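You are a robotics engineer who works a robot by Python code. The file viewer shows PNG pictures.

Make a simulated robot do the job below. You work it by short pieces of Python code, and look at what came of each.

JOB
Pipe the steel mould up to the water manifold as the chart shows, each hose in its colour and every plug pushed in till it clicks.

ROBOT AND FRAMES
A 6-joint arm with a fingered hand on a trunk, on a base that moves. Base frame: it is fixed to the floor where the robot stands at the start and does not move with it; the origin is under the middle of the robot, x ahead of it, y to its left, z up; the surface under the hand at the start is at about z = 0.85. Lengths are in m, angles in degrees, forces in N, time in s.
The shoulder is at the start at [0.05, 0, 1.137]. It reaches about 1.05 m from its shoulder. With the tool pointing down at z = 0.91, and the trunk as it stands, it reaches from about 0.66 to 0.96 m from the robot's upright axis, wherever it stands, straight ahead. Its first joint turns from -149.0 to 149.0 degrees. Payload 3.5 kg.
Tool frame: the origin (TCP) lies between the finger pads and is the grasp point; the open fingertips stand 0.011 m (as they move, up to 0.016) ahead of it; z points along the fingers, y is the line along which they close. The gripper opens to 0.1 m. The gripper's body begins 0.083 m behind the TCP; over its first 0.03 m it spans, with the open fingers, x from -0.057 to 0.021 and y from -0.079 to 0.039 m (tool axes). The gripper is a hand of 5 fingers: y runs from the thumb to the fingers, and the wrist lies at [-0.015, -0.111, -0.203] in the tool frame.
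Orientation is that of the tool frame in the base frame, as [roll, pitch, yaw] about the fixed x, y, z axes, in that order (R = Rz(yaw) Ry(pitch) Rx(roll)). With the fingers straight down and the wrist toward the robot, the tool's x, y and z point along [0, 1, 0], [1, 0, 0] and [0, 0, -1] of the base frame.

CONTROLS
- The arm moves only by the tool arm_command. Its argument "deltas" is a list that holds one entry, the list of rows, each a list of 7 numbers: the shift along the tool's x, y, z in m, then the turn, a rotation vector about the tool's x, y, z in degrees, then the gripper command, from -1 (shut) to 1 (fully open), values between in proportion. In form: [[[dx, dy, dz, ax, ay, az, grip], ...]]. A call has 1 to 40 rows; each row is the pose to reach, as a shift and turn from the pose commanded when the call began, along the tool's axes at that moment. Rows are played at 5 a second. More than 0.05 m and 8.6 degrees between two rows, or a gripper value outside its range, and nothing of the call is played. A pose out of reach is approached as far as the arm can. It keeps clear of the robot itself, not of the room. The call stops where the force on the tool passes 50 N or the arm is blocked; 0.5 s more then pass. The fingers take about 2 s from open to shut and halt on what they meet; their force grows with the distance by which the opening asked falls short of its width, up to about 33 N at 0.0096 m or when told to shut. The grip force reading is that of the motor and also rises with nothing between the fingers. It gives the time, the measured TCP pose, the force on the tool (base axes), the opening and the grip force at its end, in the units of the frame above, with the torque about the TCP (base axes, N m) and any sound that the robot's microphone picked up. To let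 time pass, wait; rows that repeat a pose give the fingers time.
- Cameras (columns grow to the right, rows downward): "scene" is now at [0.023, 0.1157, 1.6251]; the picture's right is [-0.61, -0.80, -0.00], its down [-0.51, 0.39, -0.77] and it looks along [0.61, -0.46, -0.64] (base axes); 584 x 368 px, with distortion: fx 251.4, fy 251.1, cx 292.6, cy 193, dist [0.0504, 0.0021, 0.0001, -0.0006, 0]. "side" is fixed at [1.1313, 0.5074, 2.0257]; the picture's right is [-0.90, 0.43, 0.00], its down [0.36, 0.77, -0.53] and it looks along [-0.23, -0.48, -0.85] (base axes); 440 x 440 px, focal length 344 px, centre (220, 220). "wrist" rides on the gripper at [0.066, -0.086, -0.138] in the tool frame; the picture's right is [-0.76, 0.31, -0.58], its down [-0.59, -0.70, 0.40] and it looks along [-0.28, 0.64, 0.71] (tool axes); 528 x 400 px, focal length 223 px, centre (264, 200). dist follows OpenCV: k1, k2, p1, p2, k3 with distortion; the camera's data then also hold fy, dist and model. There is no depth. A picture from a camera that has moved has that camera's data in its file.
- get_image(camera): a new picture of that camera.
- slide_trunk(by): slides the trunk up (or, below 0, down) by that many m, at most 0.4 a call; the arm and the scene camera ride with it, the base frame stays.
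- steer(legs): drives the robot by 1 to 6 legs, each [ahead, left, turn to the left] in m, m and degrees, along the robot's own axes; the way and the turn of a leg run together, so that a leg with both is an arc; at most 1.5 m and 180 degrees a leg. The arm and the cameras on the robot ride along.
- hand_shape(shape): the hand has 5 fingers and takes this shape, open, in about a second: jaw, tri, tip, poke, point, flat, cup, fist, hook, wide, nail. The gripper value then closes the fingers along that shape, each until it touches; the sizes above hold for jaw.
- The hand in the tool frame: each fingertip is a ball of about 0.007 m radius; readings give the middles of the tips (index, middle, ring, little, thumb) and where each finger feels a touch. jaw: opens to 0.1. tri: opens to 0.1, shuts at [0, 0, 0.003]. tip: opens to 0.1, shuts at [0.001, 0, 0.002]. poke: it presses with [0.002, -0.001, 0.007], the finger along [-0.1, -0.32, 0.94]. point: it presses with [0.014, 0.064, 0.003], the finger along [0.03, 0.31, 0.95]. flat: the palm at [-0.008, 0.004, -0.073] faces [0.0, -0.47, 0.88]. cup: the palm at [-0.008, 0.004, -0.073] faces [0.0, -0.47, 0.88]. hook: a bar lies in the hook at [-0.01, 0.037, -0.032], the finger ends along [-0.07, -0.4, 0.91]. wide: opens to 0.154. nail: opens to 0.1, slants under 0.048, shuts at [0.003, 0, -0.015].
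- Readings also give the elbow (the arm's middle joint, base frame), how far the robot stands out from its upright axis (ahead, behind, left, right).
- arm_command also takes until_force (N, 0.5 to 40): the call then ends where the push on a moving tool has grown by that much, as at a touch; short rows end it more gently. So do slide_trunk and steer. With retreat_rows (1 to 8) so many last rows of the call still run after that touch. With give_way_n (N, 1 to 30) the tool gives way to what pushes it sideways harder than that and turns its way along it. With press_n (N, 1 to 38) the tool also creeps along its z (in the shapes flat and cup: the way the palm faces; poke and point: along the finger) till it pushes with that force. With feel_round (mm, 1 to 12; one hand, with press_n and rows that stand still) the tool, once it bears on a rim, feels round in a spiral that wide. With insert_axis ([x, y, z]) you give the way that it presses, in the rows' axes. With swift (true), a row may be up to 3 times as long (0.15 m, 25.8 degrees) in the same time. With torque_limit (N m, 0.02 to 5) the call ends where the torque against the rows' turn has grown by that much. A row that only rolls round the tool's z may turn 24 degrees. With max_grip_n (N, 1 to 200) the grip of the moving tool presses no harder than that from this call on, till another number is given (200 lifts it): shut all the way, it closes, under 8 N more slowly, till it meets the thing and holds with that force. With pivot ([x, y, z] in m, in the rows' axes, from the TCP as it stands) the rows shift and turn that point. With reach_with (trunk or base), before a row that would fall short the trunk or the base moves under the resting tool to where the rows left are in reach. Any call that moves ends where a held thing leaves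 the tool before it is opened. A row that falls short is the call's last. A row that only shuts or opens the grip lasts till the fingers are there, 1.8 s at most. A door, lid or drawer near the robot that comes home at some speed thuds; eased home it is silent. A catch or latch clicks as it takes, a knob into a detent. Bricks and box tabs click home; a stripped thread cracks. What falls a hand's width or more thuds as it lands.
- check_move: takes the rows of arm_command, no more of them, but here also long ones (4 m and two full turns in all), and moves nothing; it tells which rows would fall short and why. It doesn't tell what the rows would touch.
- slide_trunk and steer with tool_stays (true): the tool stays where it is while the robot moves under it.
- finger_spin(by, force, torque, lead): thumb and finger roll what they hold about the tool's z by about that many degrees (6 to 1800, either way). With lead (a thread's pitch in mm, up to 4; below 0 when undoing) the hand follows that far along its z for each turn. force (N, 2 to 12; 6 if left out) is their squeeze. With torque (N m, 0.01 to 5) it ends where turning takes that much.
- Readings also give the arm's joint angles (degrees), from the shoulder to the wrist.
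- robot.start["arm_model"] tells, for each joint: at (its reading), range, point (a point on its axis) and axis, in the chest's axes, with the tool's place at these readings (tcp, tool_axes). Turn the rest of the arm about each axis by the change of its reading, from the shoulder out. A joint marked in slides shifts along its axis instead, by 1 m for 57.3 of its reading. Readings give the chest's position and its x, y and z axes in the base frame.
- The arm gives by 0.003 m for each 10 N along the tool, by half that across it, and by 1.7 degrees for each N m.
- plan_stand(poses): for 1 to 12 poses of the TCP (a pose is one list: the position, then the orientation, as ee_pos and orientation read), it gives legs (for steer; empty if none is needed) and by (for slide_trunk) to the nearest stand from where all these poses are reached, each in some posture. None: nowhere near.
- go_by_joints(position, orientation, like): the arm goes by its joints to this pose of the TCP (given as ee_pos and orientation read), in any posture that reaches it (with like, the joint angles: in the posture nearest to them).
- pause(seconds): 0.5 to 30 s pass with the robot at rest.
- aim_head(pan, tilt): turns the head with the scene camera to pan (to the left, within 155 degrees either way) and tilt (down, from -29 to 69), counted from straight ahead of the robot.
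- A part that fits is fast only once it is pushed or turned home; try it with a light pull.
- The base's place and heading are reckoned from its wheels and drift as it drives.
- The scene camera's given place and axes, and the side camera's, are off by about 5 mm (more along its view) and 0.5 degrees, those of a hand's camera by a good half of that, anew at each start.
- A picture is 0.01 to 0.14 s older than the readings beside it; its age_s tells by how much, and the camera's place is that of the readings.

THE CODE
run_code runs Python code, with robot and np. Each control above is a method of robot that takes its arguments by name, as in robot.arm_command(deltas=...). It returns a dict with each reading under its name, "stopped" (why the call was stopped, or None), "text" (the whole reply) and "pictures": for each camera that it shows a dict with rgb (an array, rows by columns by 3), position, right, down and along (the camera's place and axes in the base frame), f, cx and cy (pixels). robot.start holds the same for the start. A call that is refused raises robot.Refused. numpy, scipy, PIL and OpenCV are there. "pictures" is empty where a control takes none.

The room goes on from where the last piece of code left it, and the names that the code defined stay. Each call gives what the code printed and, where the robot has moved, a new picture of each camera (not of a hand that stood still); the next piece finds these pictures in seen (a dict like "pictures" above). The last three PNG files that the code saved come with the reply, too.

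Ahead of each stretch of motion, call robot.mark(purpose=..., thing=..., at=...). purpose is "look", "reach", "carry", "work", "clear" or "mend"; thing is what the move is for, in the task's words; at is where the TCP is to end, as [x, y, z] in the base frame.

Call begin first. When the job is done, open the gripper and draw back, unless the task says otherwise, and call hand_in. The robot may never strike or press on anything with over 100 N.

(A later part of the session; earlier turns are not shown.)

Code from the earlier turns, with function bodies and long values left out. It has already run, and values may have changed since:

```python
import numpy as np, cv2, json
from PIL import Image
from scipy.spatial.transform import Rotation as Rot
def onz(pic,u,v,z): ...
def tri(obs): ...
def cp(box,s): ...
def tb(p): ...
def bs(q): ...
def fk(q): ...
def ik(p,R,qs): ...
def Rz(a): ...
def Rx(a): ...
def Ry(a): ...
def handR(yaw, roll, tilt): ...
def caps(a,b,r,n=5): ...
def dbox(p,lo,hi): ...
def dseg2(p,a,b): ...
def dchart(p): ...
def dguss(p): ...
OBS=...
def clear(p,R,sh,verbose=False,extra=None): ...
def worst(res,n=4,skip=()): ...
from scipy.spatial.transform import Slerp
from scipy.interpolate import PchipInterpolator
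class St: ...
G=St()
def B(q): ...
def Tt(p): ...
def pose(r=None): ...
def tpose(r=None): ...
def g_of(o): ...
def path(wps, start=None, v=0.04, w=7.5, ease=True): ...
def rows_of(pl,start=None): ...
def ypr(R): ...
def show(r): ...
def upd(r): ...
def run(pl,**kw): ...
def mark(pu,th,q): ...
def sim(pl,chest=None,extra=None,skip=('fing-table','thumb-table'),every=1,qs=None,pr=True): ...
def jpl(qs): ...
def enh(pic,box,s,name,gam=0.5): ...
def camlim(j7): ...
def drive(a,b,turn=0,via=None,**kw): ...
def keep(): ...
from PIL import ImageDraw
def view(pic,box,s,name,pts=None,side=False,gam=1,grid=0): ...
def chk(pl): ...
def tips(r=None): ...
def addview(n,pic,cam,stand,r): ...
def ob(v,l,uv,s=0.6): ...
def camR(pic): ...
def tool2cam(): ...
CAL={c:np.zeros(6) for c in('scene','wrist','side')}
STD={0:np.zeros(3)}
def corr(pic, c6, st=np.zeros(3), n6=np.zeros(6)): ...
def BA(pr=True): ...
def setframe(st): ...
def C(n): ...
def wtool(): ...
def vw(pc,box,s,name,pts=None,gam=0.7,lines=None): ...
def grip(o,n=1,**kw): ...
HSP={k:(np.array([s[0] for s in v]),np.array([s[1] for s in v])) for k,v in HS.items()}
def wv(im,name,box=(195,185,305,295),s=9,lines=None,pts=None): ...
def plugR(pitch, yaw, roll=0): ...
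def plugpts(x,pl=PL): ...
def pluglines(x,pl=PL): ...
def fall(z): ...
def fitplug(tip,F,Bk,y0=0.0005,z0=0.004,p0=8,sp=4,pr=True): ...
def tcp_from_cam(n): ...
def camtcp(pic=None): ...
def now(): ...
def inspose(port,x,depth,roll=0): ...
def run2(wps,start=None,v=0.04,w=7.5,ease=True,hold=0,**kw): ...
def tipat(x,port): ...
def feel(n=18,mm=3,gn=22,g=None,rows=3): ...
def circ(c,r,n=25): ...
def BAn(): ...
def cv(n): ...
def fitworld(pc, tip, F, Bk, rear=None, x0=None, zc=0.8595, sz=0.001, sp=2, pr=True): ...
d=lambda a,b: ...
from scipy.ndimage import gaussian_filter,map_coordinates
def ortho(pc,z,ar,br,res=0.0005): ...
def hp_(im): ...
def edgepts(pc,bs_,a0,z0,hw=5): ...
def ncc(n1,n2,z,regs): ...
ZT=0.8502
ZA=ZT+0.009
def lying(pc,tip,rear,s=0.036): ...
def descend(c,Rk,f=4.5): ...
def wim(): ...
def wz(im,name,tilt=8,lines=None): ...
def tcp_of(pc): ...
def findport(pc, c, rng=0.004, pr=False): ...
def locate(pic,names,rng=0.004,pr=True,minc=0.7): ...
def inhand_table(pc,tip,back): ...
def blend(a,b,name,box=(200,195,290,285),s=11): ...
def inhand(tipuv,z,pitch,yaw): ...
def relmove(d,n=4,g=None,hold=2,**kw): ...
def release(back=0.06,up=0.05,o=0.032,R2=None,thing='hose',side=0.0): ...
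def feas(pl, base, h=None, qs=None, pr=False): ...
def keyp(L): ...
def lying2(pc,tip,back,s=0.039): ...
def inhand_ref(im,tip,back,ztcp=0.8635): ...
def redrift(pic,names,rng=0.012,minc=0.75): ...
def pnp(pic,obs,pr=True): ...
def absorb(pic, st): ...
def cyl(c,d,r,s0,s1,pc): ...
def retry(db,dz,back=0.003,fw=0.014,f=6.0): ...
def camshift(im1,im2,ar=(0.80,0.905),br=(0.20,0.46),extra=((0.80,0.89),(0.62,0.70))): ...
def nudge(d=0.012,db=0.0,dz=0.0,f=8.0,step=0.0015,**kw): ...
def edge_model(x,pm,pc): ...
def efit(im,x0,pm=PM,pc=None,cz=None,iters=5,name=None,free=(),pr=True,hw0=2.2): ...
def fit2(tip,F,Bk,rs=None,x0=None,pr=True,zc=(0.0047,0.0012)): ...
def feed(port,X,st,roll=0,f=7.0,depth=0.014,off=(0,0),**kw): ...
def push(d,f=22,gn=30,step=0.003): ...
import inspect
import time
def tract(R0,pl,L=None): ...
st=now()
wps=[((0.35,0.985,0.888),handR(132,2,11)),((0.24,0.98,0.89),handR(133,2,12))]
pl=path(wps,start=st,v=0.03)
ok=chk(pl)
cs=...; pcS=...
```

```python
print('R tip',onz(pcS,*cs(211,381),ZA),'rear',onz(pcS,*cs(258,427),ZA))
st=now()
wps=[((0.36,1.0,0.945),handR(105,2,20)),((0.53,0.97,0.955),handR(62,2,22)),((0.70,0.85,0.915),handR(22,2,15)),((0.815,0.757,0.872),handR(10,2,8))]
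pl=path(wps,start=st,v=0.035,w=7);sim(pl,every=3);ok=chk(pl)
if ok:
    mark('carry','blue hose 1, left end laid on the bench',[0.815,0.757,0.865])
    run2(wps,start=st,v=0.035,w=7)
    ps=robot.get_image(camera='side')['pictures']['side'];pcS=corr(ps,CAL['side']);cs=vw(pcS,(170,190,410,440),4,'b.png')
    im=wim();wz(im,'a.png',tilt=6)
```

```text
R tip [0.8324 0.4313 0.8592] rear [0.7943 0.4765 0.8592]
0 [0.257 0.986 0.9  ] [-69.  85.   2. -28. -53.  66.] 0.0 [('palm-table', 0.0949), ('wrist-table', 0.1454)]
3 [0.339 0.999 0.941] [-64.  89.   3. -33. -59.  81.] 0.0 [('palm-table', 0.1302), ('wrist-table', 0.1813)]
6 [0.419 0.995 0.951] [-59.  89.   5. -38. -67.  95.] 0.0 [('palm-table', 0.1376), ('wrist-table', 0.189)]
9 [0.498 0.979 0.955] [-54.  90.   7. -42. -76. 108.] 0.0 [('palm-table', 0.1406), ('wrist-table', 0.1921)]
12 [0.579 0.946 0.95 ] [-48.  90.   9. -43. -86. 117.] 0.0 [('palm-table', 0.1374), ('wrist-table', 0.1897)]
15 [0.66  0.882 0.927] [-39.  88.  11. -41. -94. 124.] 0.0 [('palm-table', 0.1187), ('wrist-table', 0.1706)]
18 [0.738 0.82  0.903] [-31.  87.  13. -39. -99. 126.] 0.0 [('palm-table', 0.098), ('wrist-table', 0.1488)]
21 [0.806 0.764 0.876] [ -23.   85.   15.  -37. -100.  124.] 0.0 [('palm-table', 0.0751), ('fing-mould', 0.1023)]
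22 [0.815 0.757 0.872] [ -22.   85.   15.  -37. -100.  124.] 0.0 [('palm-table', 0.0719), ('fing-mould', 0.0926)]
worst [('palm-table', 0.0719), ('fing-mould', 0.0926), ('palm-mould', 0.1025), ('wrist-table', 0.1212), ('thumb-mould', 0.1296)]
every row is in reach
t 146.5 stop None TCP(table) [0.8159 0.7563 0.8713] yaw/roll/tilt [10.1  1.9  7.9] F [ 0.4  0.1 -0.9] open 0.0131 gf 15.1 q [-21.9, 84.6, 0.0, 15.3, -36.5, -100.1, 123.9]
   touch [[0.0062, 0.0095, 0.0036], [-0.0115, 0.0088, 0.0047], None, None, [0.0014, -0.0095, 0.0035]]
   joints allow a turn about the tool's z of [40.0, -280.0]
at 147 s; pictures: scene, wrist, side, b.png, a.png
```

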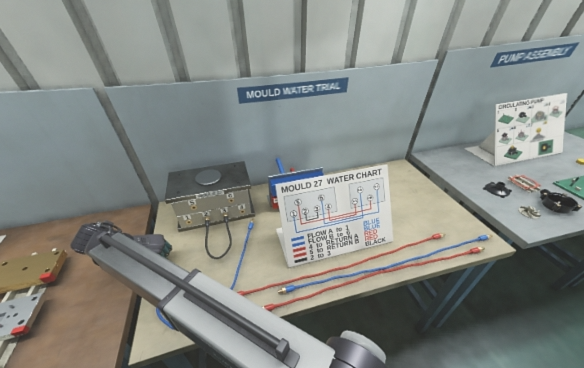

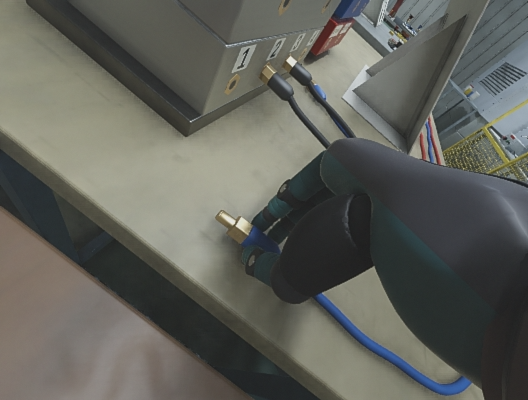

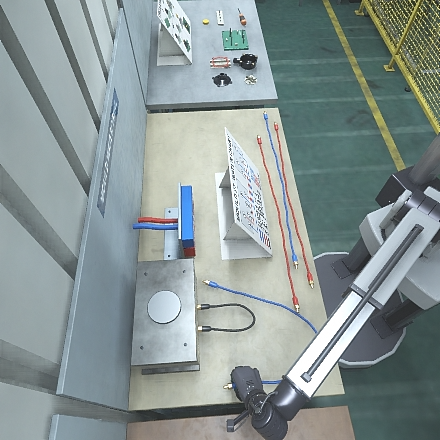

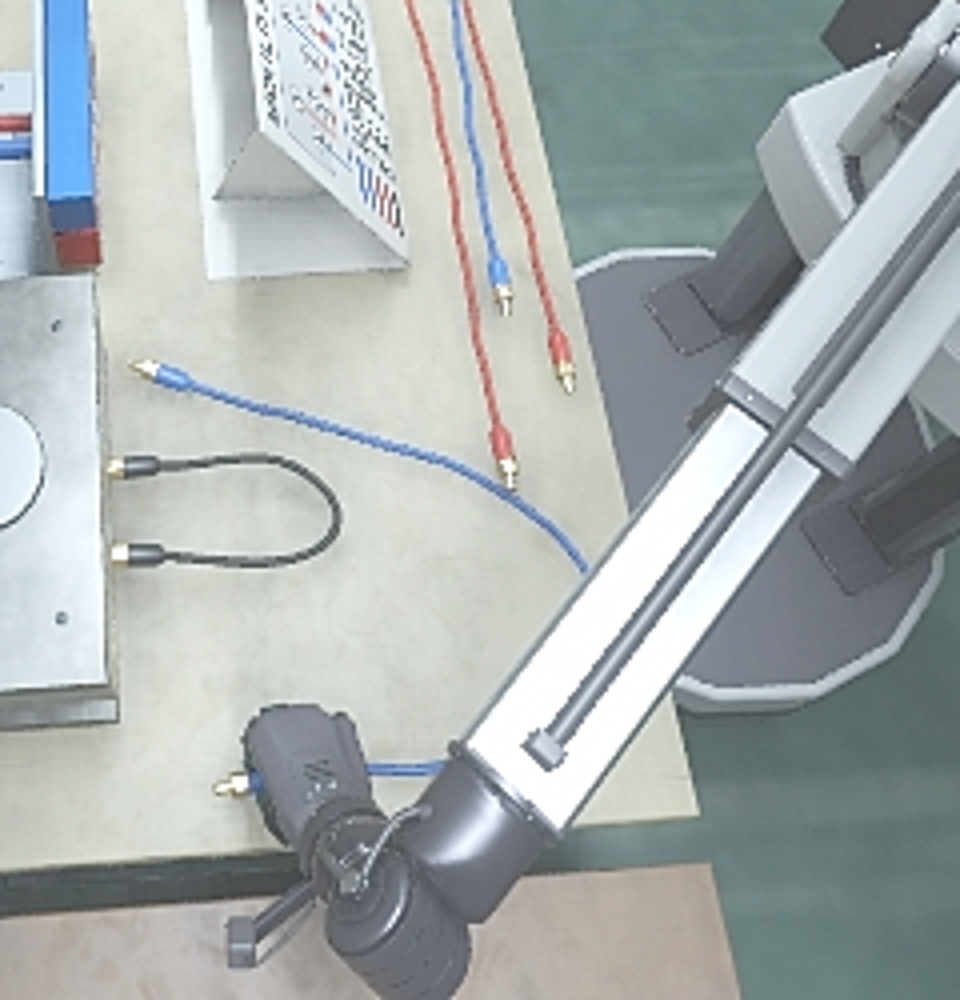

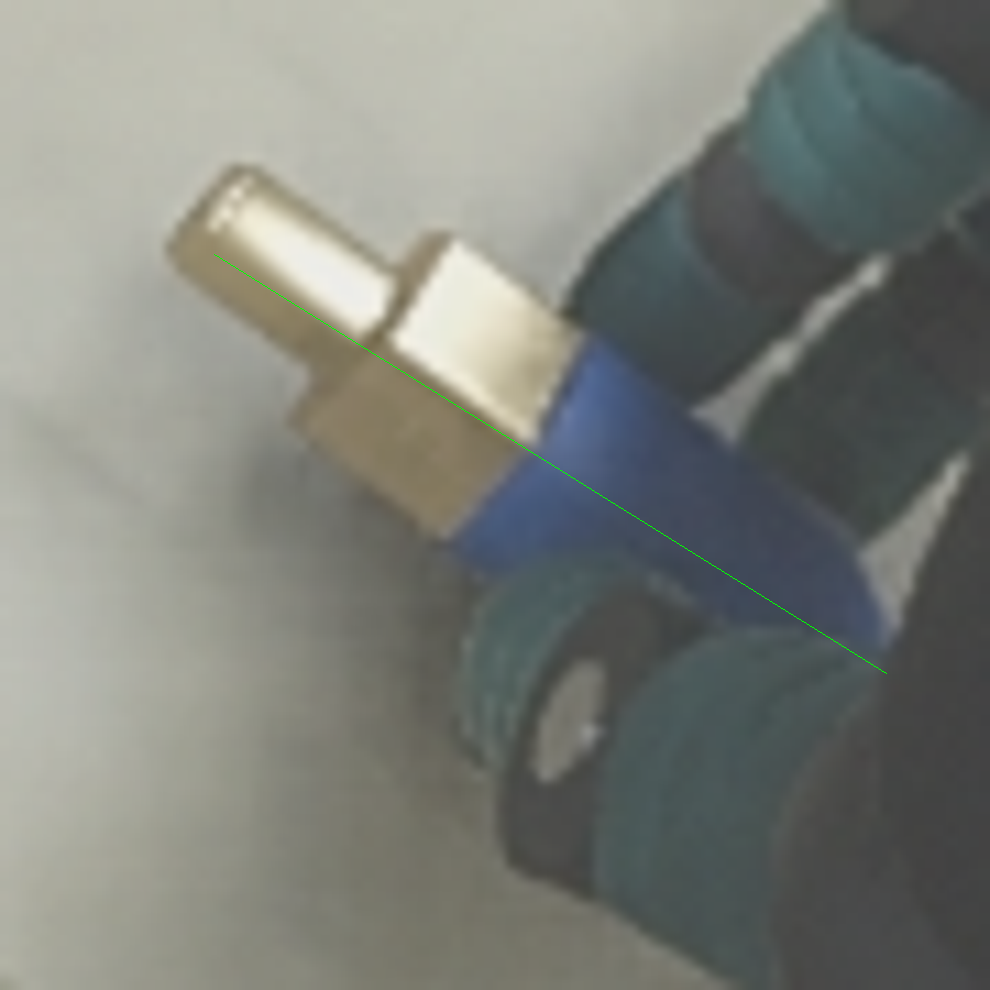

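```python
t=onz(pcS,*cs(131,366),ZA);b=onz(pcS,*cs(192,385),ZA);d=(t-b)/np.linalg.norm(t-b);print(t,b,np.degrees(np.arctan2(d[1],d[0])),t-d*0.038)
print({k:(v[0].round(3).tolist(),v[1]) for k,v in HSP.items() if k=='cam'})
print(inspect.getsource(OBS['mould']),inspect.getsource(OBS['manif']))
g=t-d*0.038;g[2]=0.8635
for dx in(0,-0.03,-0.05):
  for o in((-18,2,8),(-10,0,9),(-5,-3,9),(0,-5,10)):
    print(dx,o,feas(keyp([(g+[dx,0,0],o)]),[0.164,0.337,1.137]))
pn=seen['scene'];pcN=corr(pn,CAL['scene'],STD[G.stand]);vw(pcN,(120,150,340,368),4,'c.png')
```

```text
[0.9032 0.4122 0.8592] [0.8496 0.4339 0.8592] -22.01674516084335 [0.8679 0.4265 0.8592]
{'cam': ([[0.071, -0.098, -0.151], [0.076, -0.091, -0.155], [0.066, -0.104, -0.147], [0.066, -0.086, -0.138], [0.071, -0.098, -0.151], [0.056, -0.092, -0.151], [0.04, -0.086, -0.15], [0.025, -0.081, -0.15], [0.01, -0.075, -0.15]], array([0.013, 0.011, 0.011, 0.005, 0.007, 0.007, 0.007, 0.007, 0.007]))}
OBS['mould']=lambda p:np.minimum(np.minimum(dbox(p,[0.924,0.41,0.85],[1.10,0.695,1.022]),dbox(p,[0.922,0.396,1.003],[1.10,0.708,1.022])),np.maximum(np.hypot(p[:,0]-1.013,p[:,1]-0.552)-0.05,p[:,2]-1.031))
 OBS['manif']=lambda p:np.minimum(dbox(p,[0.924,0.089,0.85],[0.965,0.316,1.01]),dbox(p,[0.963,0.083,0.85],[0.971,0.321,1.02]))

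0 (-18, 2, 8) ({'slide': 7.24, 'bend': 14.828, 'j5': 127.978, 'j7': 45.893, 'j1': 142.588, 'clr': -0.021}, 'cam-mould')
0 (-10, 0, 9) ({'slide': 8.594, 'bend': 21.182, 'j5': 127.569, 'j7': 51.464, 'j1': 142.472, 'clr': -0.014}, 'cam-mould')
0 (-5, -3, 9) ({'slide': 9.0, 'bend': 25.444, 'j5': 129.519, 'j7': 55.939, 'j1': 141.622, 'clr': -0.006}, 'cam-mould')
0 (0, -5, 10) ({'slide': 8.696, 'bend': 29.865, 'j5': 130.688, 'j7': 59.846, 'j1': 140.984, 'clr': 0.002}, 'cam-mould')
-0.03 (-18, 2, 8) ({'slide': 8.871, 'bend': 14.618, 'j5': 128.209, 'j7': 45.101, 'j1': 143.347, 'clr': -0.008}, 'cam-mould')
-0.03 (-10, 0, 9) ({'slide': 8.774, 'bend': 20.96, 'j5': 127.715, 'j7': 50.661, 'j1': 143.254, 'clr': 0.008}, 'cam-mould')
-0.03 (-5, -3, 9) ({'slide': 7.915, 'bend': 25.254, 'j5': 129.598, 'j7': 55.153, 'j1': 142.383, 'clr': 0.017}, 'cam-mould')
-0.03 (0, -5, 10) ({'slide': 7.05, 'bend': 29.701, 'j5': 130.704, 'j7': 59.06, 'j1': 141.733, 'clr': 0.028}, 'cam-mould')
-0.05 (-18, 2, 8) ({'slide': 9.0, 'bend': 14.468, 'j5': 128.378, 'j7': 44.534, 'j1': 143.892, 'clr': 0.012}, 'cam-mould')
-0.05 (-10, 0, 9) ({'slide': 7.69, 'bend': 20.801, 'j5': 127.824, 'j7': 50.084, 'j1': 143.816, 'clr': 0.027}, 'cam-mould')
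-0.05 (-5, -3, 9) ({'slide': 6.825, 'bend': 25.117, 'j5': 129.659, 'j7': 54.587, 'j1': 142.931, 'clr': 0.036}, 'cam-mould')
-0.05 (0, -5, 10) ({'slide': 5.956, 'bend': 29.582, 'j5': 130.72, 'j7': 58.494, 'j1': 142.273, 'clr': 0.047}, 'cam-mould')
at 147 s; pictures: c.png
```

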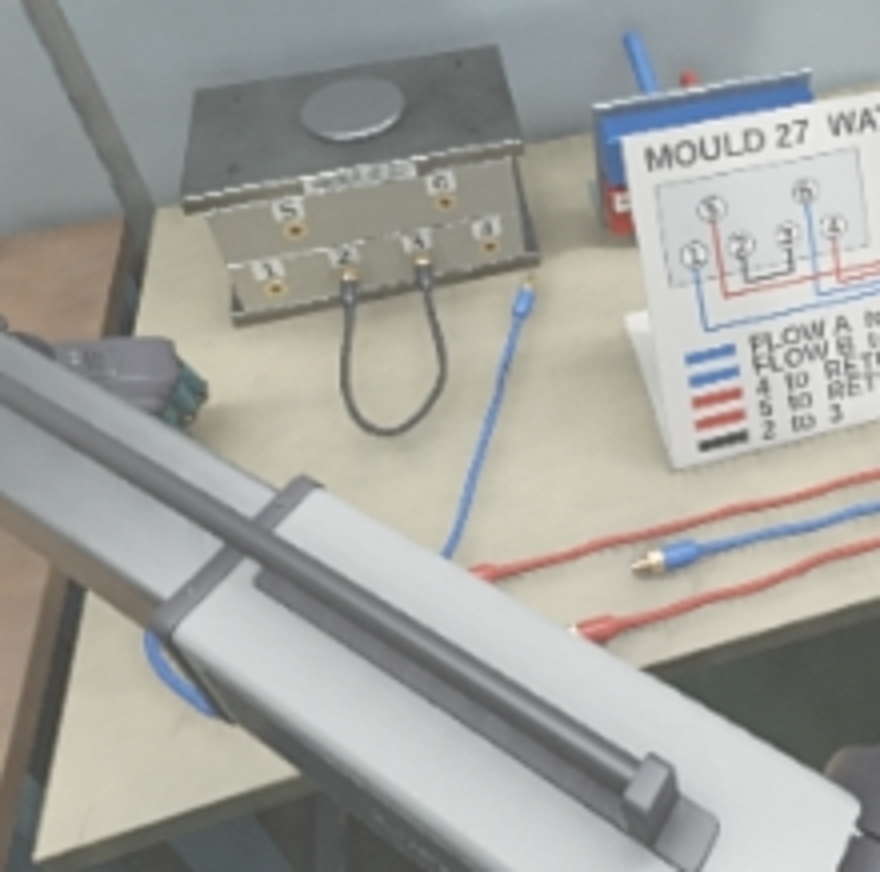

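```python
def darkline(pc,u,v,horiz=True,n=5,ch=None):
    rgb=pc['rgb'].astype(float).mean(2) if ch is None else ch
    g=np.arange(-n,n+0.01,0.1);val=map_coordinates(rgb,[v+g*(not horiz),u+g*horiz],order=3)
    wgt=np.clip(np.median(val)-val-8,0,None);o=(wgt*g).sum()/wgt.sum();return (u+o*horiz,v+o*(not horiz))
cN=cp((120,150),4)
uN=darkline(pcN,*cN(388,432),horiz=False);uS=darkline(pcS,*cs(338,515),horiz=True)
print(uN,uS,tri([(pcN,*uN),(pcS,*uS)]))
from scipy.optimize import minimize
class Rod:
    # quasi-static rod; node 0 = rear of the clamped plug (cone end), last segment = the other plug
    def __init__(s,pts,Lh=0.726,n=24,Lg3=0.005,Wp=0.3,mu=0.5):
        s.l=np.r_[np.full(n,Lh/n),0.057];s.n=n+1;s.EI=Lg3;s.Wp=Wp;s.mu=mu
        P=np.array(pts,float);d=np.r_[0,np.cumsum(np.linalg.norm(np.diff(P,axis=0),axis=1))];f=PchipInterpolator(d/d[-1],P)
        X=f(np.r_[0,np.cumsum(s.l)]/s.l.sum());s.x0=X[0];T=np.diff(X,axis=0);s.T=T/np.linalg.norm(T,axis=1)[:,None];s.t0=s.T[0].copy()
        s.w=np.r_[np.full(n-1,Lh/n),Lh/n/2+Wp*0.45,Wp*0.55];s.r=np.r_[np.full(n-1,0.004),0.009,0.009];s.X=s.x0+np.cumsum(s.T*s.l[:,None],0);s.N=s.w*(s.X[:,2]<0.862);s.end=None;s.obs=True
    def sdf(s,X):
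        D=[np.where((X[:,0]>0.47),X[:,2]-ZT,np.hypot(0.47-X[:,0],np.maximum(X[:,2]-ZT,0))+0.0)]
        if s.obs: D+= [np.minimum(np.minimum(dchart(X),dguss(X)),np.minimum(OBS['mould'](X),OBS['manif'](X)))]
        return D
    def EG(s,v):
        V=v.reshape(-1,3);nv=np.linalg.norm(V,axis=1)[:,None];T=V/nv;X=s.x0+np.cumsum(T*s.l[:,None],0)
        k=s.EI/s.l[0]*np.r_[2,np.ones(s.n-2),2];dT=np.diff(np.vstack([s.t0,T]),axis=0);E=0.5*(k*(dT**2).sum(1)).sum();gT=k[:,None]*dT;gT[:-1]-=k[1:,None]*dT[1:]
        gX=np.zeros_like(X);E+=s.w@X[:,2];gX[:,2]+=s.w
        on=1/(1+np.exp(-(X[:,0]-0.483)/0.003));pen=np.maximum(ZT+s.r-X[:,2],0)*(s.X[:,0]>0.483);K=60;E+=0.5*K*(pen**2).sum();gX[:,2]-=K*pen;s.Nn=K*pen
        if s.obs:
            q=np.maximum(0.012-(s.d0+((X-s.X)*s.g0).sum(1)),0);E+=0.5*30*(q**2).sum();gX-=30*q[:,None]*s.g0
        d=(X-s.X)[:,:2];m=np.sqrt((d**2).sum(1)+0.0006**2);E+=s.mu*s.N@m;gX[:,:2]+=(s.mu*s.N/m)[:,None]*d
        if s.end is not None:
            e=X[-2:]-s.end;E+=0.5*300*(e**2).sum();gX[-2:]+=300*e
        s.gX=gX;gT+=np.cumsum(gX[::-1],0)[::-1]*s.l[:,None]
        g=(gT-T*(gT*T).sum(1)[:,None])/nv
        return E*100+((nv-1)**2).sum(),(g*100+2*(nv-1)*T).ravel()
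    def step(s,x0,t0,it=150):
        s.x0=np.array(x0);s.t0=np.array(t0)
        if s.obs:
            f=lambda X:np.minimum(np.minimum(dchart(X),dguss(X)),np.minimum(OBS['mould'](X),OBS['manif'](X)))
            s.d0=f(s.X);s.g0=np.stack([(f(s.X+e*1e-3)-f(s.X-e*1e-3))/2e-3 for e in np.eye(3)],1)
        r=minimize(s.EG,s.T.ravel(),jac=True,method='L-BFGS-B',options=dict(maxiter=it,maxcor=30,ftol=1e-12,gtol=1e-7));s.EG(r.x)
        V=r.x.reshape(-1,3);s.T=V/np.linalg.norm(V,axis=1)[:,None];s.X=s.x0+np.cumsum(s.T*s.l[:,None],0);s.N=0.5*s.N+0.5*s.Nn
        s.M=2*s.EI/s.l[0]*np.cross(s.t0,s.T[0])
    def follow(s,pl,pitch=6,sub=3,it=150):
        for i in range(1,len(pl)):
            for t in np.arange(1,sub+1)/sub:
                p=pl[i-1][0]*(1-t)+pl[i][0]*t;R=Slerp([0,1],Rot.from_matrix([pl[i-1][1],pl[i][1]]))(t).as_matrix();ax=R@plugR(pitch,0)[:,0]
                s.step(p+R@[0,0,0.004]-ax*0.019,-ax,it)
    def tail(s): d=s.T[-1];return s.X[-1].round(3),round(np.degrees(np.arctan2(d[1],d[0])),0)
P0=(np.array([0.2412,0.9808,0.8909]),handR(132.8,2,12),0)
ret=[P0]+path(wps,start=P0[:2],v=0.035,w=7)
t0=time.time()
rod=Rod([(0.255,0.966,0.885),(0.48,0.74,0.854),(0.79,0.48,0.857),(0.832,0.431,0.859)],Lg3=0.005,Wp=0.3,mu=0.4);rod.obs=False
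rod.follow([P0,P0],sub=3);print(rod.tail());rod.follow(ret,sub=2);print(rod.tail(),rod.X[::4].round(3),time.time()-t0)
```

```text
(np.float64(216.5), np.float64(257.8360768428461)) (np.float64(253.7272146183302), np.float64(318.25)) (array([0.7354, 0.5635, 0.873 ]), [0.0018, 0.0018])
(array([0.827, 0.44 , 0.857]), np.float64(-44.0))
(array([0.887, 0.414, 0.857]), np.float64(-4.0)) [[0.767 0.749 0.866]
 [0.648 0.729 0.856]
 [0.551 0.661 0.853]
 [0.54  0.545 0.854]
 [0.624 0.46  0.854]
 [0.739 0.427 0.854]
 [0.887 0.414 0.857]] 1.1024589538574219
at 147 s; pictures: none, as the robot has not moved
```

```python
import copy
obs_=[onz(pcS,*cs(*u),ZT+0.004) for u in[(375,768),(440,768)]]+[onz(pcN,*cN(*u),ZT+0.004) for u in[(150,645),(175,690),(215,714)]]+[onz(pcS,*cs(*u),ZT+0.004) for u in[(585,570),(545,520),(500,487),(400,447),(300,417),(192,385)]]
print(np.array(obs_).round(3))
p,R=now();P0=(p,R,0)
pts=[p+R@[-0.019,0,0.002]]+obs_+[t]
def mk(Lg3=0.005,Wp=0.3,mu=0.4):
    rod=Rod(pts,Lg3=Lg3,Wp=Wp,mu=mu);rod.obs=False;rod.follow([P0,P0],pitch=4,sub=3);return rod
for prm in[(0.005,0.3,0.4),(0.004,0.3,0.6),(0.005,0.4,0.6)]:
    r0_=mk(*prm);print(prm,'start',r0_.tail())
    for tg in[((0.72,0.76,0.868),(10,2,8)),((0.80,0.755,0.868),(-20,2,8)),((0.74,0.755,0.868),(-10,2,8)),((0.70,0.755,0.868),(0,2,8)),((0.75,0.9,0.868),(10,2,8)),((0.68,0.92,0.868),(25,2,8)),((0.62,0.95,0.868),(45,2,8))]:
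        rod=copy.deepcopy(r0_);rod.follow([P0]+path([(tg[0],handR(*tg[1]))],start=P0[:2],v=0.02),pitch=4,sub=1)
        print('  ',tg,rod.tail(),'min a',rod.X[:,0].min().round(3),'max b',rod.X[:,1].max().round(3),'min z',rod.X[:,2].min().round(3))
```

```text
[[0.728 0.754 0.854]
 [0.678 0.757 0.854]
 [0.607 0.748 0.854]
 [0.566 0.726 0.854]
 [0.54  0.697 0.854]
 [0.533 0.616 0.854]
 [0.558 0.573 0.854]
 [0.591 0.542 0.854]
 [0.672 0.501 0.854]
 [0.756 0.468 0.854]
 [0.85  0.432 0.854]]
(0.005, 0.3, 0.4) start (array([0.901, 0.417, 0.857]), np.float64(-7.0))
   ((0.72, 0.76, 0.868), (10, 2, 8)) (array([0.901, 0.417, 0.857]), np.float64(0.0)) min a 0.496 max b 0.751 min z 0.853
   ((0.8, 0.755, 0.868), (-20, 2, 8)) (array([0.9  , 0.416, 0.857]), np.float64(-4.0)) min a 0.542 max b 0.772 min z 0.853
   ((0.74, 0.755, 0.868), (-10, 2, 8)) (array([0.901, 0.417, 0.857]), np.float64(-3.0)) min a 0.509 max b 0.763 min z 0.853
   ((0.7, 0.755, 0.868), (0, 2, 8)) (array([0.901, 0.417, 0.857]), np.float64(-1.0)) min a 0.486 max b 0.754 min z 0.853
   ((0.75, 0.9, 0.868), (10, 2, 8)) (array([0.9  , 0.411, 0.857]), np.float64(-7.0)) min a 0.562 max b 0.888 min z 0.853
   ((0.68, 0.92, 0.868), (25, 2, 8)) (array([0.901, 0.411, 0.857]), np.float64(-5.0)) min a 0.539 max b 0.897 min z 0.853
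   ((0.62, 0.95, 0.868), (45, 2, 8)) (array([0.901, 0.407, 0.857]), np.float64(-8.0)) min a 0.528 max b 0.914 min z 0.854
(0.004, 0.3, 0.6) start (array([0.902, 0.418, 0.857]), np.float64(-19.0))
   ((0.72, 0.76, 0.868), (10, 2, 8)) (array([0.903, 0.42 , 0.857]), np.float64(-13.0)) min a 0.485 max b 0.753 min z 0.853
   ((0.8, 0.755, 0.868), (-20, 2, 8)) (array([0.902, 0.419, 0.857]), np.float64(-15.0)) min a 0.536 max b 0.778 min z 0.853
   ((0.74, 0.755, 0.868), (-10, 2, 8)) (array([0.902, 0.419, 0.857]), np.float64(-15.0)) min a 0.502 max b 0.769 min z 0.853
   ((0.7, 0.755, 0.868), (0, 2, 8)) (array([0.903, 0.42 , 0.857]), np.float64(-13.0)) min a 0.476 max b 0.755 min z 0.852
   ((0.75, 0.9, 0.868), (10, 2, 8)) (array([0.902, 0.42 , 0.857]), np.float64(-12.0)) min a 0.554 max b 0.888 min z 0.854
   ((0.68, 0.92, 0.868), (25, 2, 8)) (array([0.903, 0.42 , 0.857]), np.float64(-11.0)) min a 0.53 max b 0.897 min z 0.854
   ((0.62, 0.95, 0.868), (45, 2, 8)) (array([0.903, 0.421, 0.857]), np.float64(-9.0)) min a 0.523 max b 0.914 min z 0.854
(0.005, 0.4, 0.6) start (array([0.902, 0.418, 0.856]), np.float64(-17.0))
   ((0.72, 0.76, 0.868), (10, 2, 8)) (array([0.903, 0.42 , 0.856]), np.float64(-9.0)) min a 0.488 max b 0.752 min z 0.853
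   ((0.8, 0.755, 0.868), (-20, 2, 8)) (array([0.902, 0.419, 0.856]), np.float64(-13.0)) min a 0.537 max b 0.776 min z 0.853
   ((0.74, 0.755, 0.868), (-10, 2, 8)) (array([0.902, 0.419, 0.856]), np.float64(-12.0)) min a 0.503 max b 0.767 min z 0.853
   ((0.7, 0.755, 0.868), (0, 2, 8)) (array([0.903, 0.42 , 0.856]), np.float64(-10.0)) min a 0.478 max b 0.755 min z 0.853
   ((0.75, 0.9, 0.868), (10, 2, 8)) (array([0.902, 0.42 , 0.856]), np.float64(-10.0)) min a 0.556 max b 0.888 min z 0.853
   ((0.68, 0.92, 0.868), (25, 2, 8)) (array([0.903, 0.42 , 0.856]), np.float64(-8.0)) min a 0.533 max b 0.897 min z 0.854
   ((0.62, 0.95, 0.868), (45, 2, 8)) (array([0.903, 0.42 , 0.856]), np.float64(-6.0)) min a 0.525 max b 0.914 min z 0.854
at 147 s; pictures: none, as the robot has not moved
```

```python
def plot(rods,name='a.png',extra=None):
    S=900;im=Image.new('RGB',(1150,720),'white');d=ImageDraw.Draw(im);Xp=lambda a,b:((1.1-b)*S*0.72,(1.15-a)*S*0.72*1.3)
    def box(a0,a1,b0,b1,c): d.rectangle([*Xp(a1,b1),*Xp(a0,b0)],outline=c)
    box(0.483,1.14,-0.497,0.80,'gray');box(0.483,1.14,0.835,1.1,'brown');box(0.924,1.1,0.396,0.708,'black');box(0.924,0.97,0.089,0.316,'black');box(0.637,0.826,-0.091,0.328,'green')
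    d.line([Xp(0.66,0.242),Xp(0.815,0.242)],fill='green')
    d.line([Xp(*q) for q in[(0.92,0.517),(0.79,0.508),(0.75,0.525),(0.735,0.56),(0.76,0.59),(0.80,0.595),(0.92,0.588)]],fill='black',width=3)
    cols=['blue','red','orange','purple','cyan','magenta','olive','gray']
    for i,r in enumerate(rods):
        X=np.vstack([r.x0,r.X]);d.line([Xp(*q[:2]) for q in X],fill=cols[i%8],width=3);d.line([Xp(*q[:2]) for q in X[-2:]],fill=cols[i%8],width=9)
    im.save(name)
Ltip=p+R@[0.038,0,0.006];Ltip[2]=ZA
ptsR=obs_[::-1]+[np.r_[(p+R@[-0.019,0,0])[:2],ZA],Ltip]
def KP(L): return [(np.array(q,float),handR(*o)) for q,o in L]
Q0=(np.array([0.868,0.4265,0.8635]),handR(-22,2,8),0)
out=[]
for prm in[(0.004,0.3,0.6),(0.005,0.3,0.4)]:
    rod=Rod(ptsR,Lg3=prm[0],Wp=prm[1],mu=prm[2]);rod.follow([Q0,Q0],pitch=8,sub=3);print(rod.tail())
    pl=[Q0]+path(KP([((0.80,0.44,0.8635),(-15,2,8))]),start=Q0[:2],v=0.02);rod.follow(pl,pitch=8,sub=1);print(rod.tail());out.append(copy.deepcopy(rod))
    pl=[pl[-1]]+path(KP([((0.84,0.40,0.93),(-25,2,20)),((0.865,0.32,0.975),(-35,0,22)),((0.87,0.2,0.975),(-30,0,18)),((0.865,0.128,0.97),(0,0,8)),((0.9,0.128,0.968),(0,0,8))]),start=pl[-1][:2],v=0.02)
    for i in range(1,len(pl)):
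        rod.follow(pl[i-1:i+1],pitch=8,sub=1)
        if i%4==0 or i==len(pl)-1: print(pl[i][0].round(3),'M tool',(pl[i][1].T@rod.M*1000).round(1),rod.tail())
    out.append(copy.deepcopy(rod));print(rod.X[:12].round(3))
plot(out)
```

```text
(array([0.853, 0.758, 0.857]), np.float64(-6.0))
(array([0.854, 0.759, 0.857]), np.float64(-6.0))
[0.832 0.412 0.916] M tool [ 0.9 12.6 -6.2] (array([0.854, 0.761, 0.857]), np.float64(-6.0))
[0.857 0.359 0.962] M tool [ 0.5 16.8 -3.4] (array([0.854, 0.762, 0.857]), np.float64(-8.0))
[0.867 0.289 0.975] M tool [-0.  19.2  0.1] (array([0.855, 0.775, 0.857]), np.float64(4.0))
[0.87  0.212 0.975] M tool [-1.1 21.6  7.7] (array([0.849, 0.797, 0.857]), np.float64(26.0))
[0.866 0.137 0.972] M tool [-8.  27.3 56.7] (array([0.833, 0.815, 0.857]), np.float64(51.0))
[0.9   0.128 0.968] M tool [-7.9 31.5 56.3] (array([0.823, 0.813, 0.857]), np.float64(62.0))
[[0.852 0.135 0.96 ]
 [0.827 0.15  0.952]
 [0.808 0.17  0.942]
 [0.793 0.194 0.931]
 [0.78  0.219 0.919]
 [0.77  0.245 0.908]
 [0.761 0.272 0.897]
 [0.753 0.299 0.887]
 [0.745 0.327 0.877]
 [0.739 0.355 0.87 ]
 [0.733 0.384 0.863]
 [0.728 0.414 0.859]]
(array([0.854, 0.762, 0.857]), np.float64(-7.0))
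(array([0.855, 0.771, 0.857]), np.float64(-4.0))
[0.832 0.412 0.916] M tool [ 1.1 13.8 -8. ] (array([0.854, 0.773, 0.857]), np.float64(-5.0))
[0.857 0.359 0.962] M tool [ 0.9 18.8 -6.4] (array([0.852, 0.816, 0.857]), np.float64(7.0))
[0.867 0.289 0.975] M tool [ 0.  21.5 -0.3] (array([0.844, 0.853, 0.857]), np.float64(26.0))
[0.87  0.212 0.975] M tool [-1.9 24.5 13.2] (array([0.83 , 0.871, 0.857]), np.float64(49.0))
[0.866 0.137 0.972] M tool [-9.7 32.6 68.9] (array([0.8  , 0.855, 0.857]), np.float64(75.0))
[0.9   0.128 0.968] M tool [-9.4 36.3 66.8] (array([0.791, 0.833, 0.857]), np.float64(79.0))
[[0.852 0.134 0.961]
 [0.827 0.149 0.953]
 [0.807 0.17  0.943]
 [0.792 0.193 0.932]
 [0.78  0.219 0.921]
 [0.771 0.245 0.91 ]
 [0.764 0.273 0.899]
 [0.758 0.301 0.888]
 [0.753 0.329 0.879]
 [0.75  0.358 0.871]
 [0.747 0.387 0.865]
 [0.745 0.417 0.86 ]]
at 147 s; pictures: a.png
```

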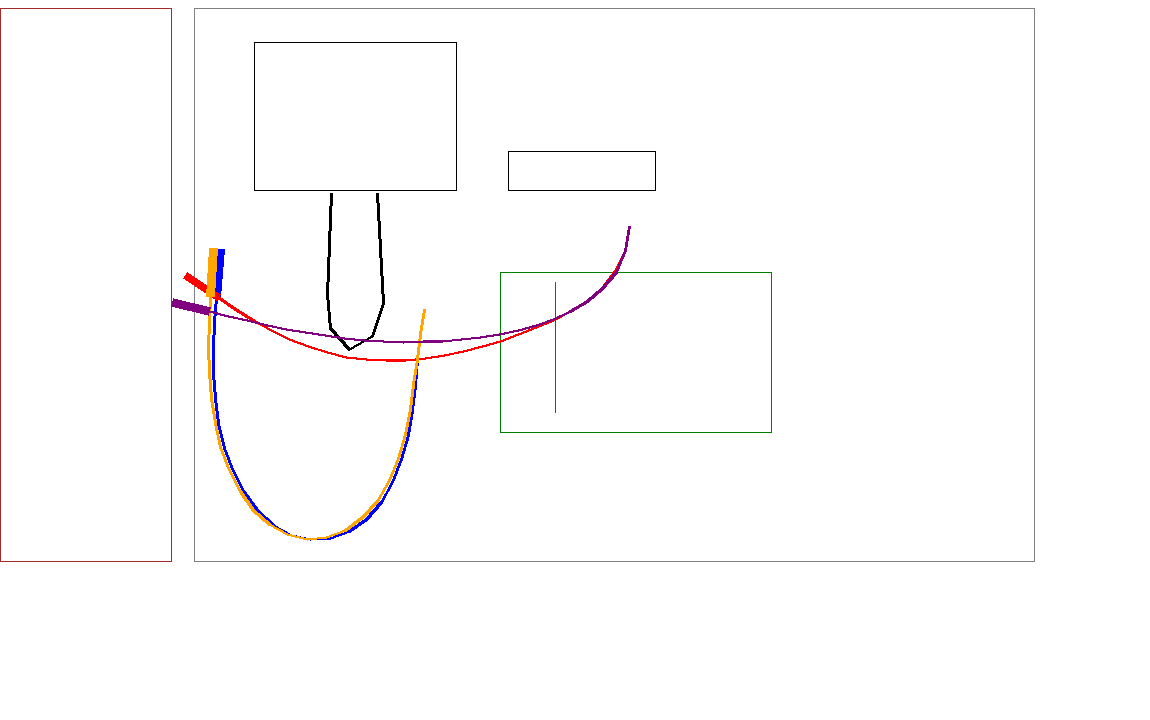

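```python
st=now();p,R=st
mark('clear','blue hose 1, left end',[0.80,0.70,0.93])
g0=G.grip;go=g_of(0.03)
pl=[(np.r_[p[:2],0.8665],R,g0),(np.r_[p[:2],0.8648],R,g0)]+[(np.r_[p[:2],0.8648],R,go)]*3
hov=np.array([0.80,0.451,0.888]);Rk=handR(-20,2,8)
pl2=path([((p[0]-0.004,p[1]-0.002,0.895),R,go),((0.80,0.70,0.935),handR(4,2,8),go),((0.795,0.52,0.935),handR(-14,2,8),go),(hov,Rk,go)],start=(pl[-1][0],R));pl2=[(a,b,go) for a,b,_ in pl2]
sim(pl+pl2,every=4);ok=chk(pl+pl2)
if ok:
    k=5
    r=robot.arm_command(deltas=[rows_of(pl+pl2,st)]);G.grip=go;upd(r)
    im=wim();pc=corr(im,CAL['wrist'],STD[G.stand]);cc=vw(pc,(100,80,400,380),3,'a.png',pts={'h':(0.80,0.451,ZT+0.004),'t':t})
    ps=robot.get_image(camera='side')['pictures']['side'];pcS=corr(ps,CAL['side']);cs=vw(pcS,(170,190,410,440),4,'b.png')
```

```text
0 [0.815 0.755 0.866] [ -22.   84.   15.  -37. -100.  124.] 0.0 [('palm-table', 0.0665), ('fing-mould', 0.0919)]
4 [0.815 0.755 0.865] [ -22.   84.   15.  -37. -100.  124.] 0.0 [('palm-table', 0.0648), ('fing-mould', 0.0919)]
8 [0.799 0.68  0.935] [ -18.   89.   12.  -36. -106.  124.] 0.0 [('fing-mould', 0.1091), ('palm-mould', 0.1106)]
12 [0.795 0.541 0.935] [  -7.   89.    9.  -35. -108.  127.] 0.0 [('cam-mould', 0.0768), ('thumb-mould', 0.1051)]
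16 [0.8   0.451 0.888] [   1.   85.    9.  -35. -105.  130.] 0.0 [('cam-mould', 0.033), ('palm-table', 0.0879)]
worst [('cam-mould', 0.033), ('palm-table', 0.0648), ('fing-mould', 0.0919), ('thumb-mould', 0.0949), ('wrist-mould', 0.0965)]
every row is in reach
t 151.9 stop None TCP(table) [0.8006 0.453  0.8874] yaw/roll/tilt [-20.    2.2   8.1] F [-0.7 -0.2 -0.2] open 0.0305 gf 0.1 q [0.5, 85.0, 0.0, 8.8, -34.9, -104.8, 130.1]
   joints allow a turn about the tool's z of [30.0, -90.0]
at 152 s; pictures: scene, wrist, side, a.png, b.png
```

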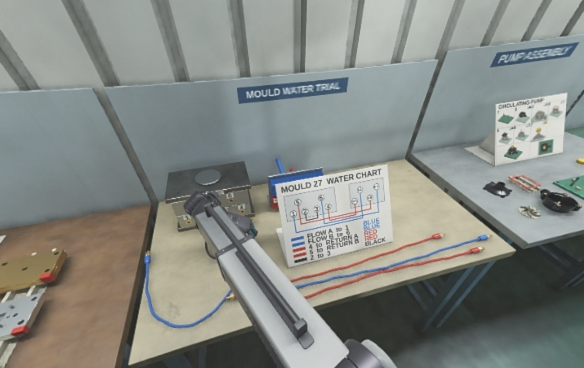

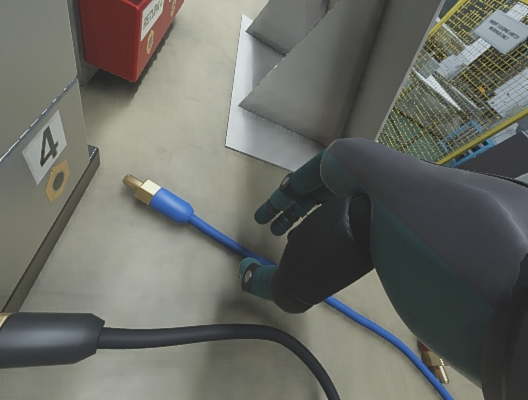

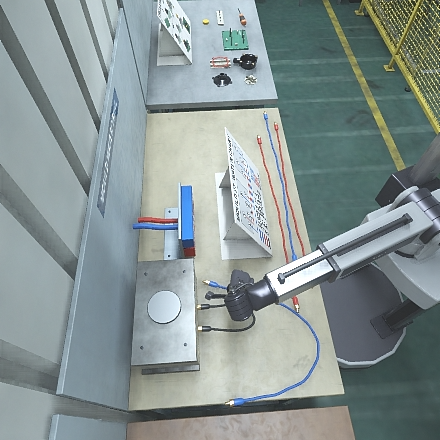

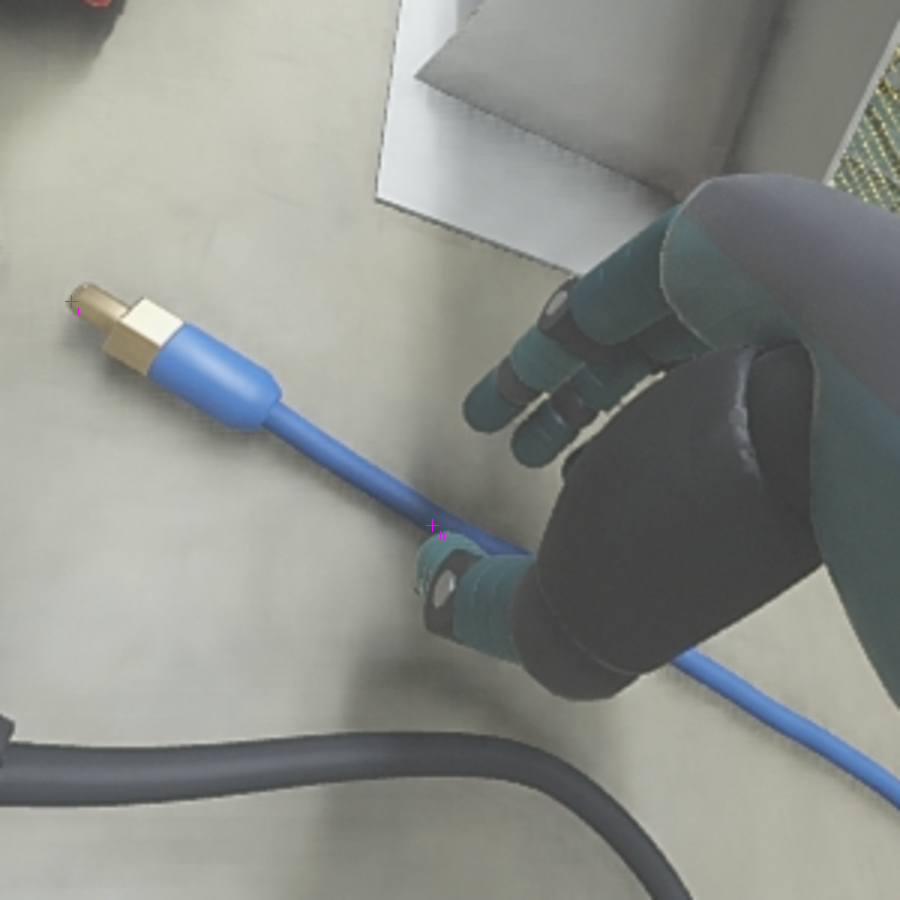

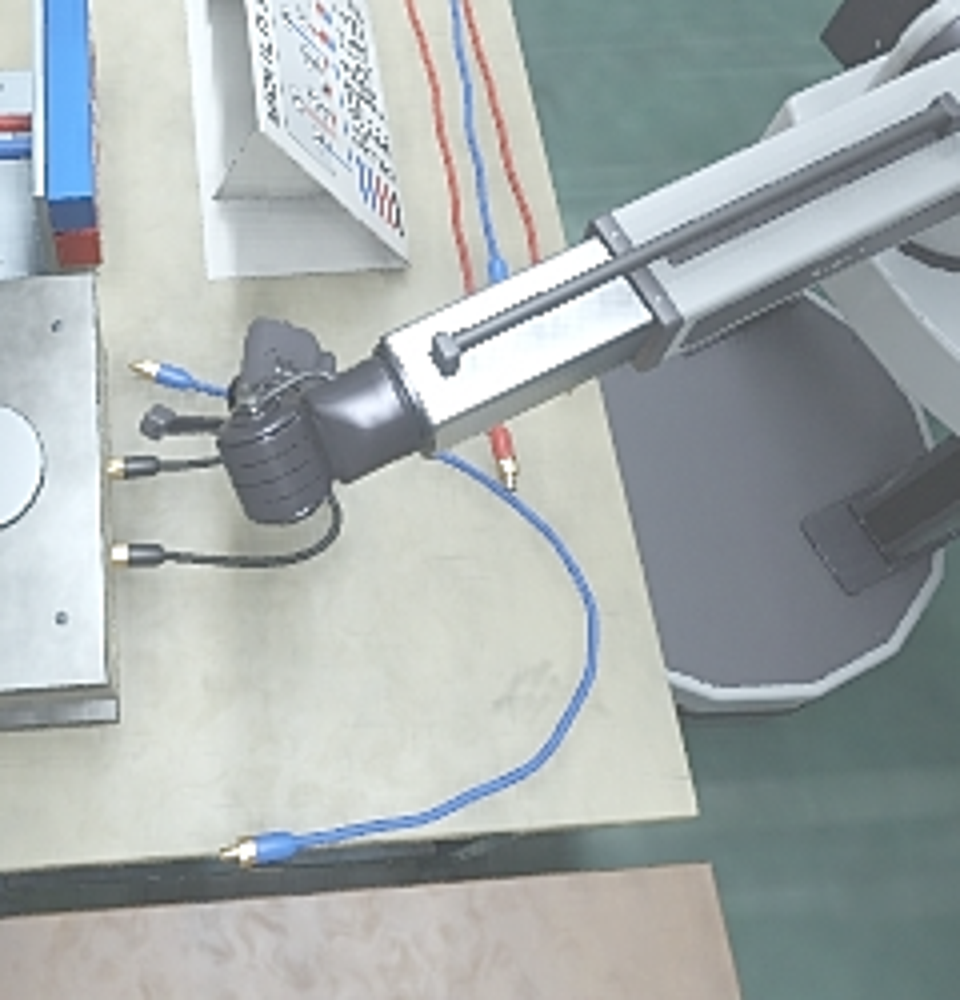

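```python
Lt=onz(pcS,*cs(222,853),ZA);Lr=onz(pcS,*cs(300,843),ZA);print('L',Lt,Lr,np.degrees(np.arctan2(*(Lt-Lr)[1::-1])))
print('edges',onz(pcS,*cs(260,853),ZT),onz(pcS,*cs(600,822),ZT),onz(pcS,*cs(260,897),ZT))
cR,ywR=lying2(pc,cc(78,296),cc(167,348),s=0.038)
shape=[onz(pcS,*cs(*u),ZT+0.004) for u in[(300,843),(425,820),(540,765),(595,665),(585,575),(545,520),(500,487),(400,447),(300,417),(192,385)]]
# add posts (vertical pins) to the rod model, tested against segments
_EG0=Rod.EG
def EGp(s,v):
    E,g=_EG0(s,v)
    if not getattr(s,'posts',None): return E,g
    V=v.reshape(-1,3);nv=np.linalg.norm(V,axis=1)[:,None];T=V/nv;X=np.vstack([s.x0,s.x0+np.cumsum(T*s.l[:,None],0)]);gX=np.zeros_like(X);Ep=0
    for (a0,a1,nrm) in s.posts:
        # edge from a0 to a1; the rod is kept on the nrm side where it crosses the plane (edge, nrm)
        e=a1-a0;Le=np.linalg.norm(e);e=e/Le;m=np.cross(e,nrm);h=(X-a0)@m
        for i in np.where(h[:-1]*h[1:]<0)[0]:
            f=h[i]/(h[i]-h[i+1]);c=X[i]+f*(X[i+1]-X[i]);u=(c-a0)@e;q=0.004-(c-a0)@nrm
            if 0<q<0.05 and -0.01<u<Le:
                sg=X[i+1]-X[i];gg=nrm-m*(sg@nrm)/(sg@m);Ep+=0.5*80*q*q;gX[i]-=80*q*(1-f)*gg;gX[i+1]-=80*q*f*gg
    gT=np.cumsum(gX[:0:-1],0)[::-1]*s.l[:,None];g2=(gT-T*(gT*T).sum(1)[:,None])/nv
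    return E+100*Ep,g+100*g2.ravel()
Rod.EG=EGp
def post(a0,a1,n):
    a0=np.array(a0,float);a1=np.array(a1,float);e=(a1-a0)/np.linalg.norm(a1-a0);n=np.array(n,float);n-=e*(n@e);return (a0,a1,n/np.linalg.norm(n))
RED1=post((0.582,0.545,0.85),(0.582,0.545,0.866),(0.6,0.8,0));GUS=post((0.816,0.242,0.85),(0.757,0.242,1.07),(1,0,0))
for prm in[(0.004,0.3,0.4),(0.004,0.2,0.4),(0.004,0.2,0.6),(0.005,0.3,0.3),(0.004,0.15,0.6),(0.003,0.2,0.4)]:
    rod=Rod([(0.255,0.966,0.885),(0.48,0.74,0.854),(0.79,0.48,0.857),(0.832,0.431,0.859)],Lg3=prm[0],Wp=prm[1],mu=prm[2]);rod.obs=False;rod.posts=[RED1]
    rod.follow([ret[0]]*2,sub=2);o=[]
    for i in range(0,len(ret)-1,4): rod.follow(ret[i:i+5],sub=1);o.append((rod.X[-1,:2].round(3).tolist()))
    print(prm,o,rod.tail(),rod.X[:,0].min().round(3))
    r2=Rod(ptsR,Lg3=prm[0],Wp=prm[1],mu=prm[2]);r2.obs=False;r2.posts=[RED1];r2.follow([Q0,Q0],pitch=8,sub=10);print('    L after release',r2.tail())
```

```text
L [0.8509 0.8043 0.8592] [0.7918 0.8016 0.8592] 2.5626548775547966
edges [0.8221 0.8056 0.8502] [0.5608 0.8024 0.8502] [0.8247 0.8345 0.8502]
tip [0.9023 0.4102 0.8592] len 0.0246 yaw -20.1 grip [0.8672 0.4231 0.8592]
(0.004, 0.3, 0.4) [[0.848, 0.426], [0.866, 0.416], [0.873, 0.415], [0.879, 0.418], [0.88, 0.418], [0.88, 0.419]] (array([0.88 , 0.419, 0.857]), np.float64(-20.0)) 0.52
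    L after release (array([0.854, 0.764, 0.857]), np.float64(-8.0))
(0.004, 0.2, 0.4) [[0.85, 0.426], [0.872, 0.415], [0.88, 0.414], [0.887, 0.417], [0.888, 0.417], [0.889, 0.417]] (array([0.889, 0.417, 0.858]), np.float64(-18.0)) 0.525
    L after release (array([0.852, 0.793, 0.858]), np.float64(-0.0))
(0.004, 0.2, 0.6) [[0.843, 0.429], [0.856, 0.42], [0.862, 0.418], [0.872, 0.424], [0.874, 0.428], [0.874, 0.43]] (array([0.874, 0.43 , 0.858]), np.float64(-20.0)) 0.514
    L after release (array([0.853, 0.762, 0.858]), np.float64(-7.0))
(0.005, 0.3, 0.3) [[0.853, 0.423], [0.874, 0.411], [0.883, 0.408], [0.888, 0.407], [0.89, 0.406], [0.891, 0.405]] (array([0.891, 0.405, 0.857]), np.float64(-18.0)) 0.53
    L after release (array([0.829, 0.869, 0.857]), np.float64(17.0))
(0.004, 0.15, 0.6) [[0.846, 0.429], [0.861, 0.42], [0.867, 0.418], [0.878, 0.423], [0.88, 0.428], [0.88, 0.429]] (array([0.88 , 0.429, 0.858]), np.float64(-19.0)) 0.517
    L after release (array([0.853, 0.766, 0.858]), np.float64(-6.0))
(0.003, 0.2, 0.4) [[0.845, 0.429], [0.862, 0.42], [0.869, 0.418], [0.877, 0.424], [0.878, 0.425], [0.879, 0.426]] (array([0.879, 0.426, 0.858]), np.float64(-20.0)) 0.518
    L after release (array([0.853, 0.764, 0.858]), np.float64(-7.0))
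at 152 s; pictures: none, as the robot has not moved
```

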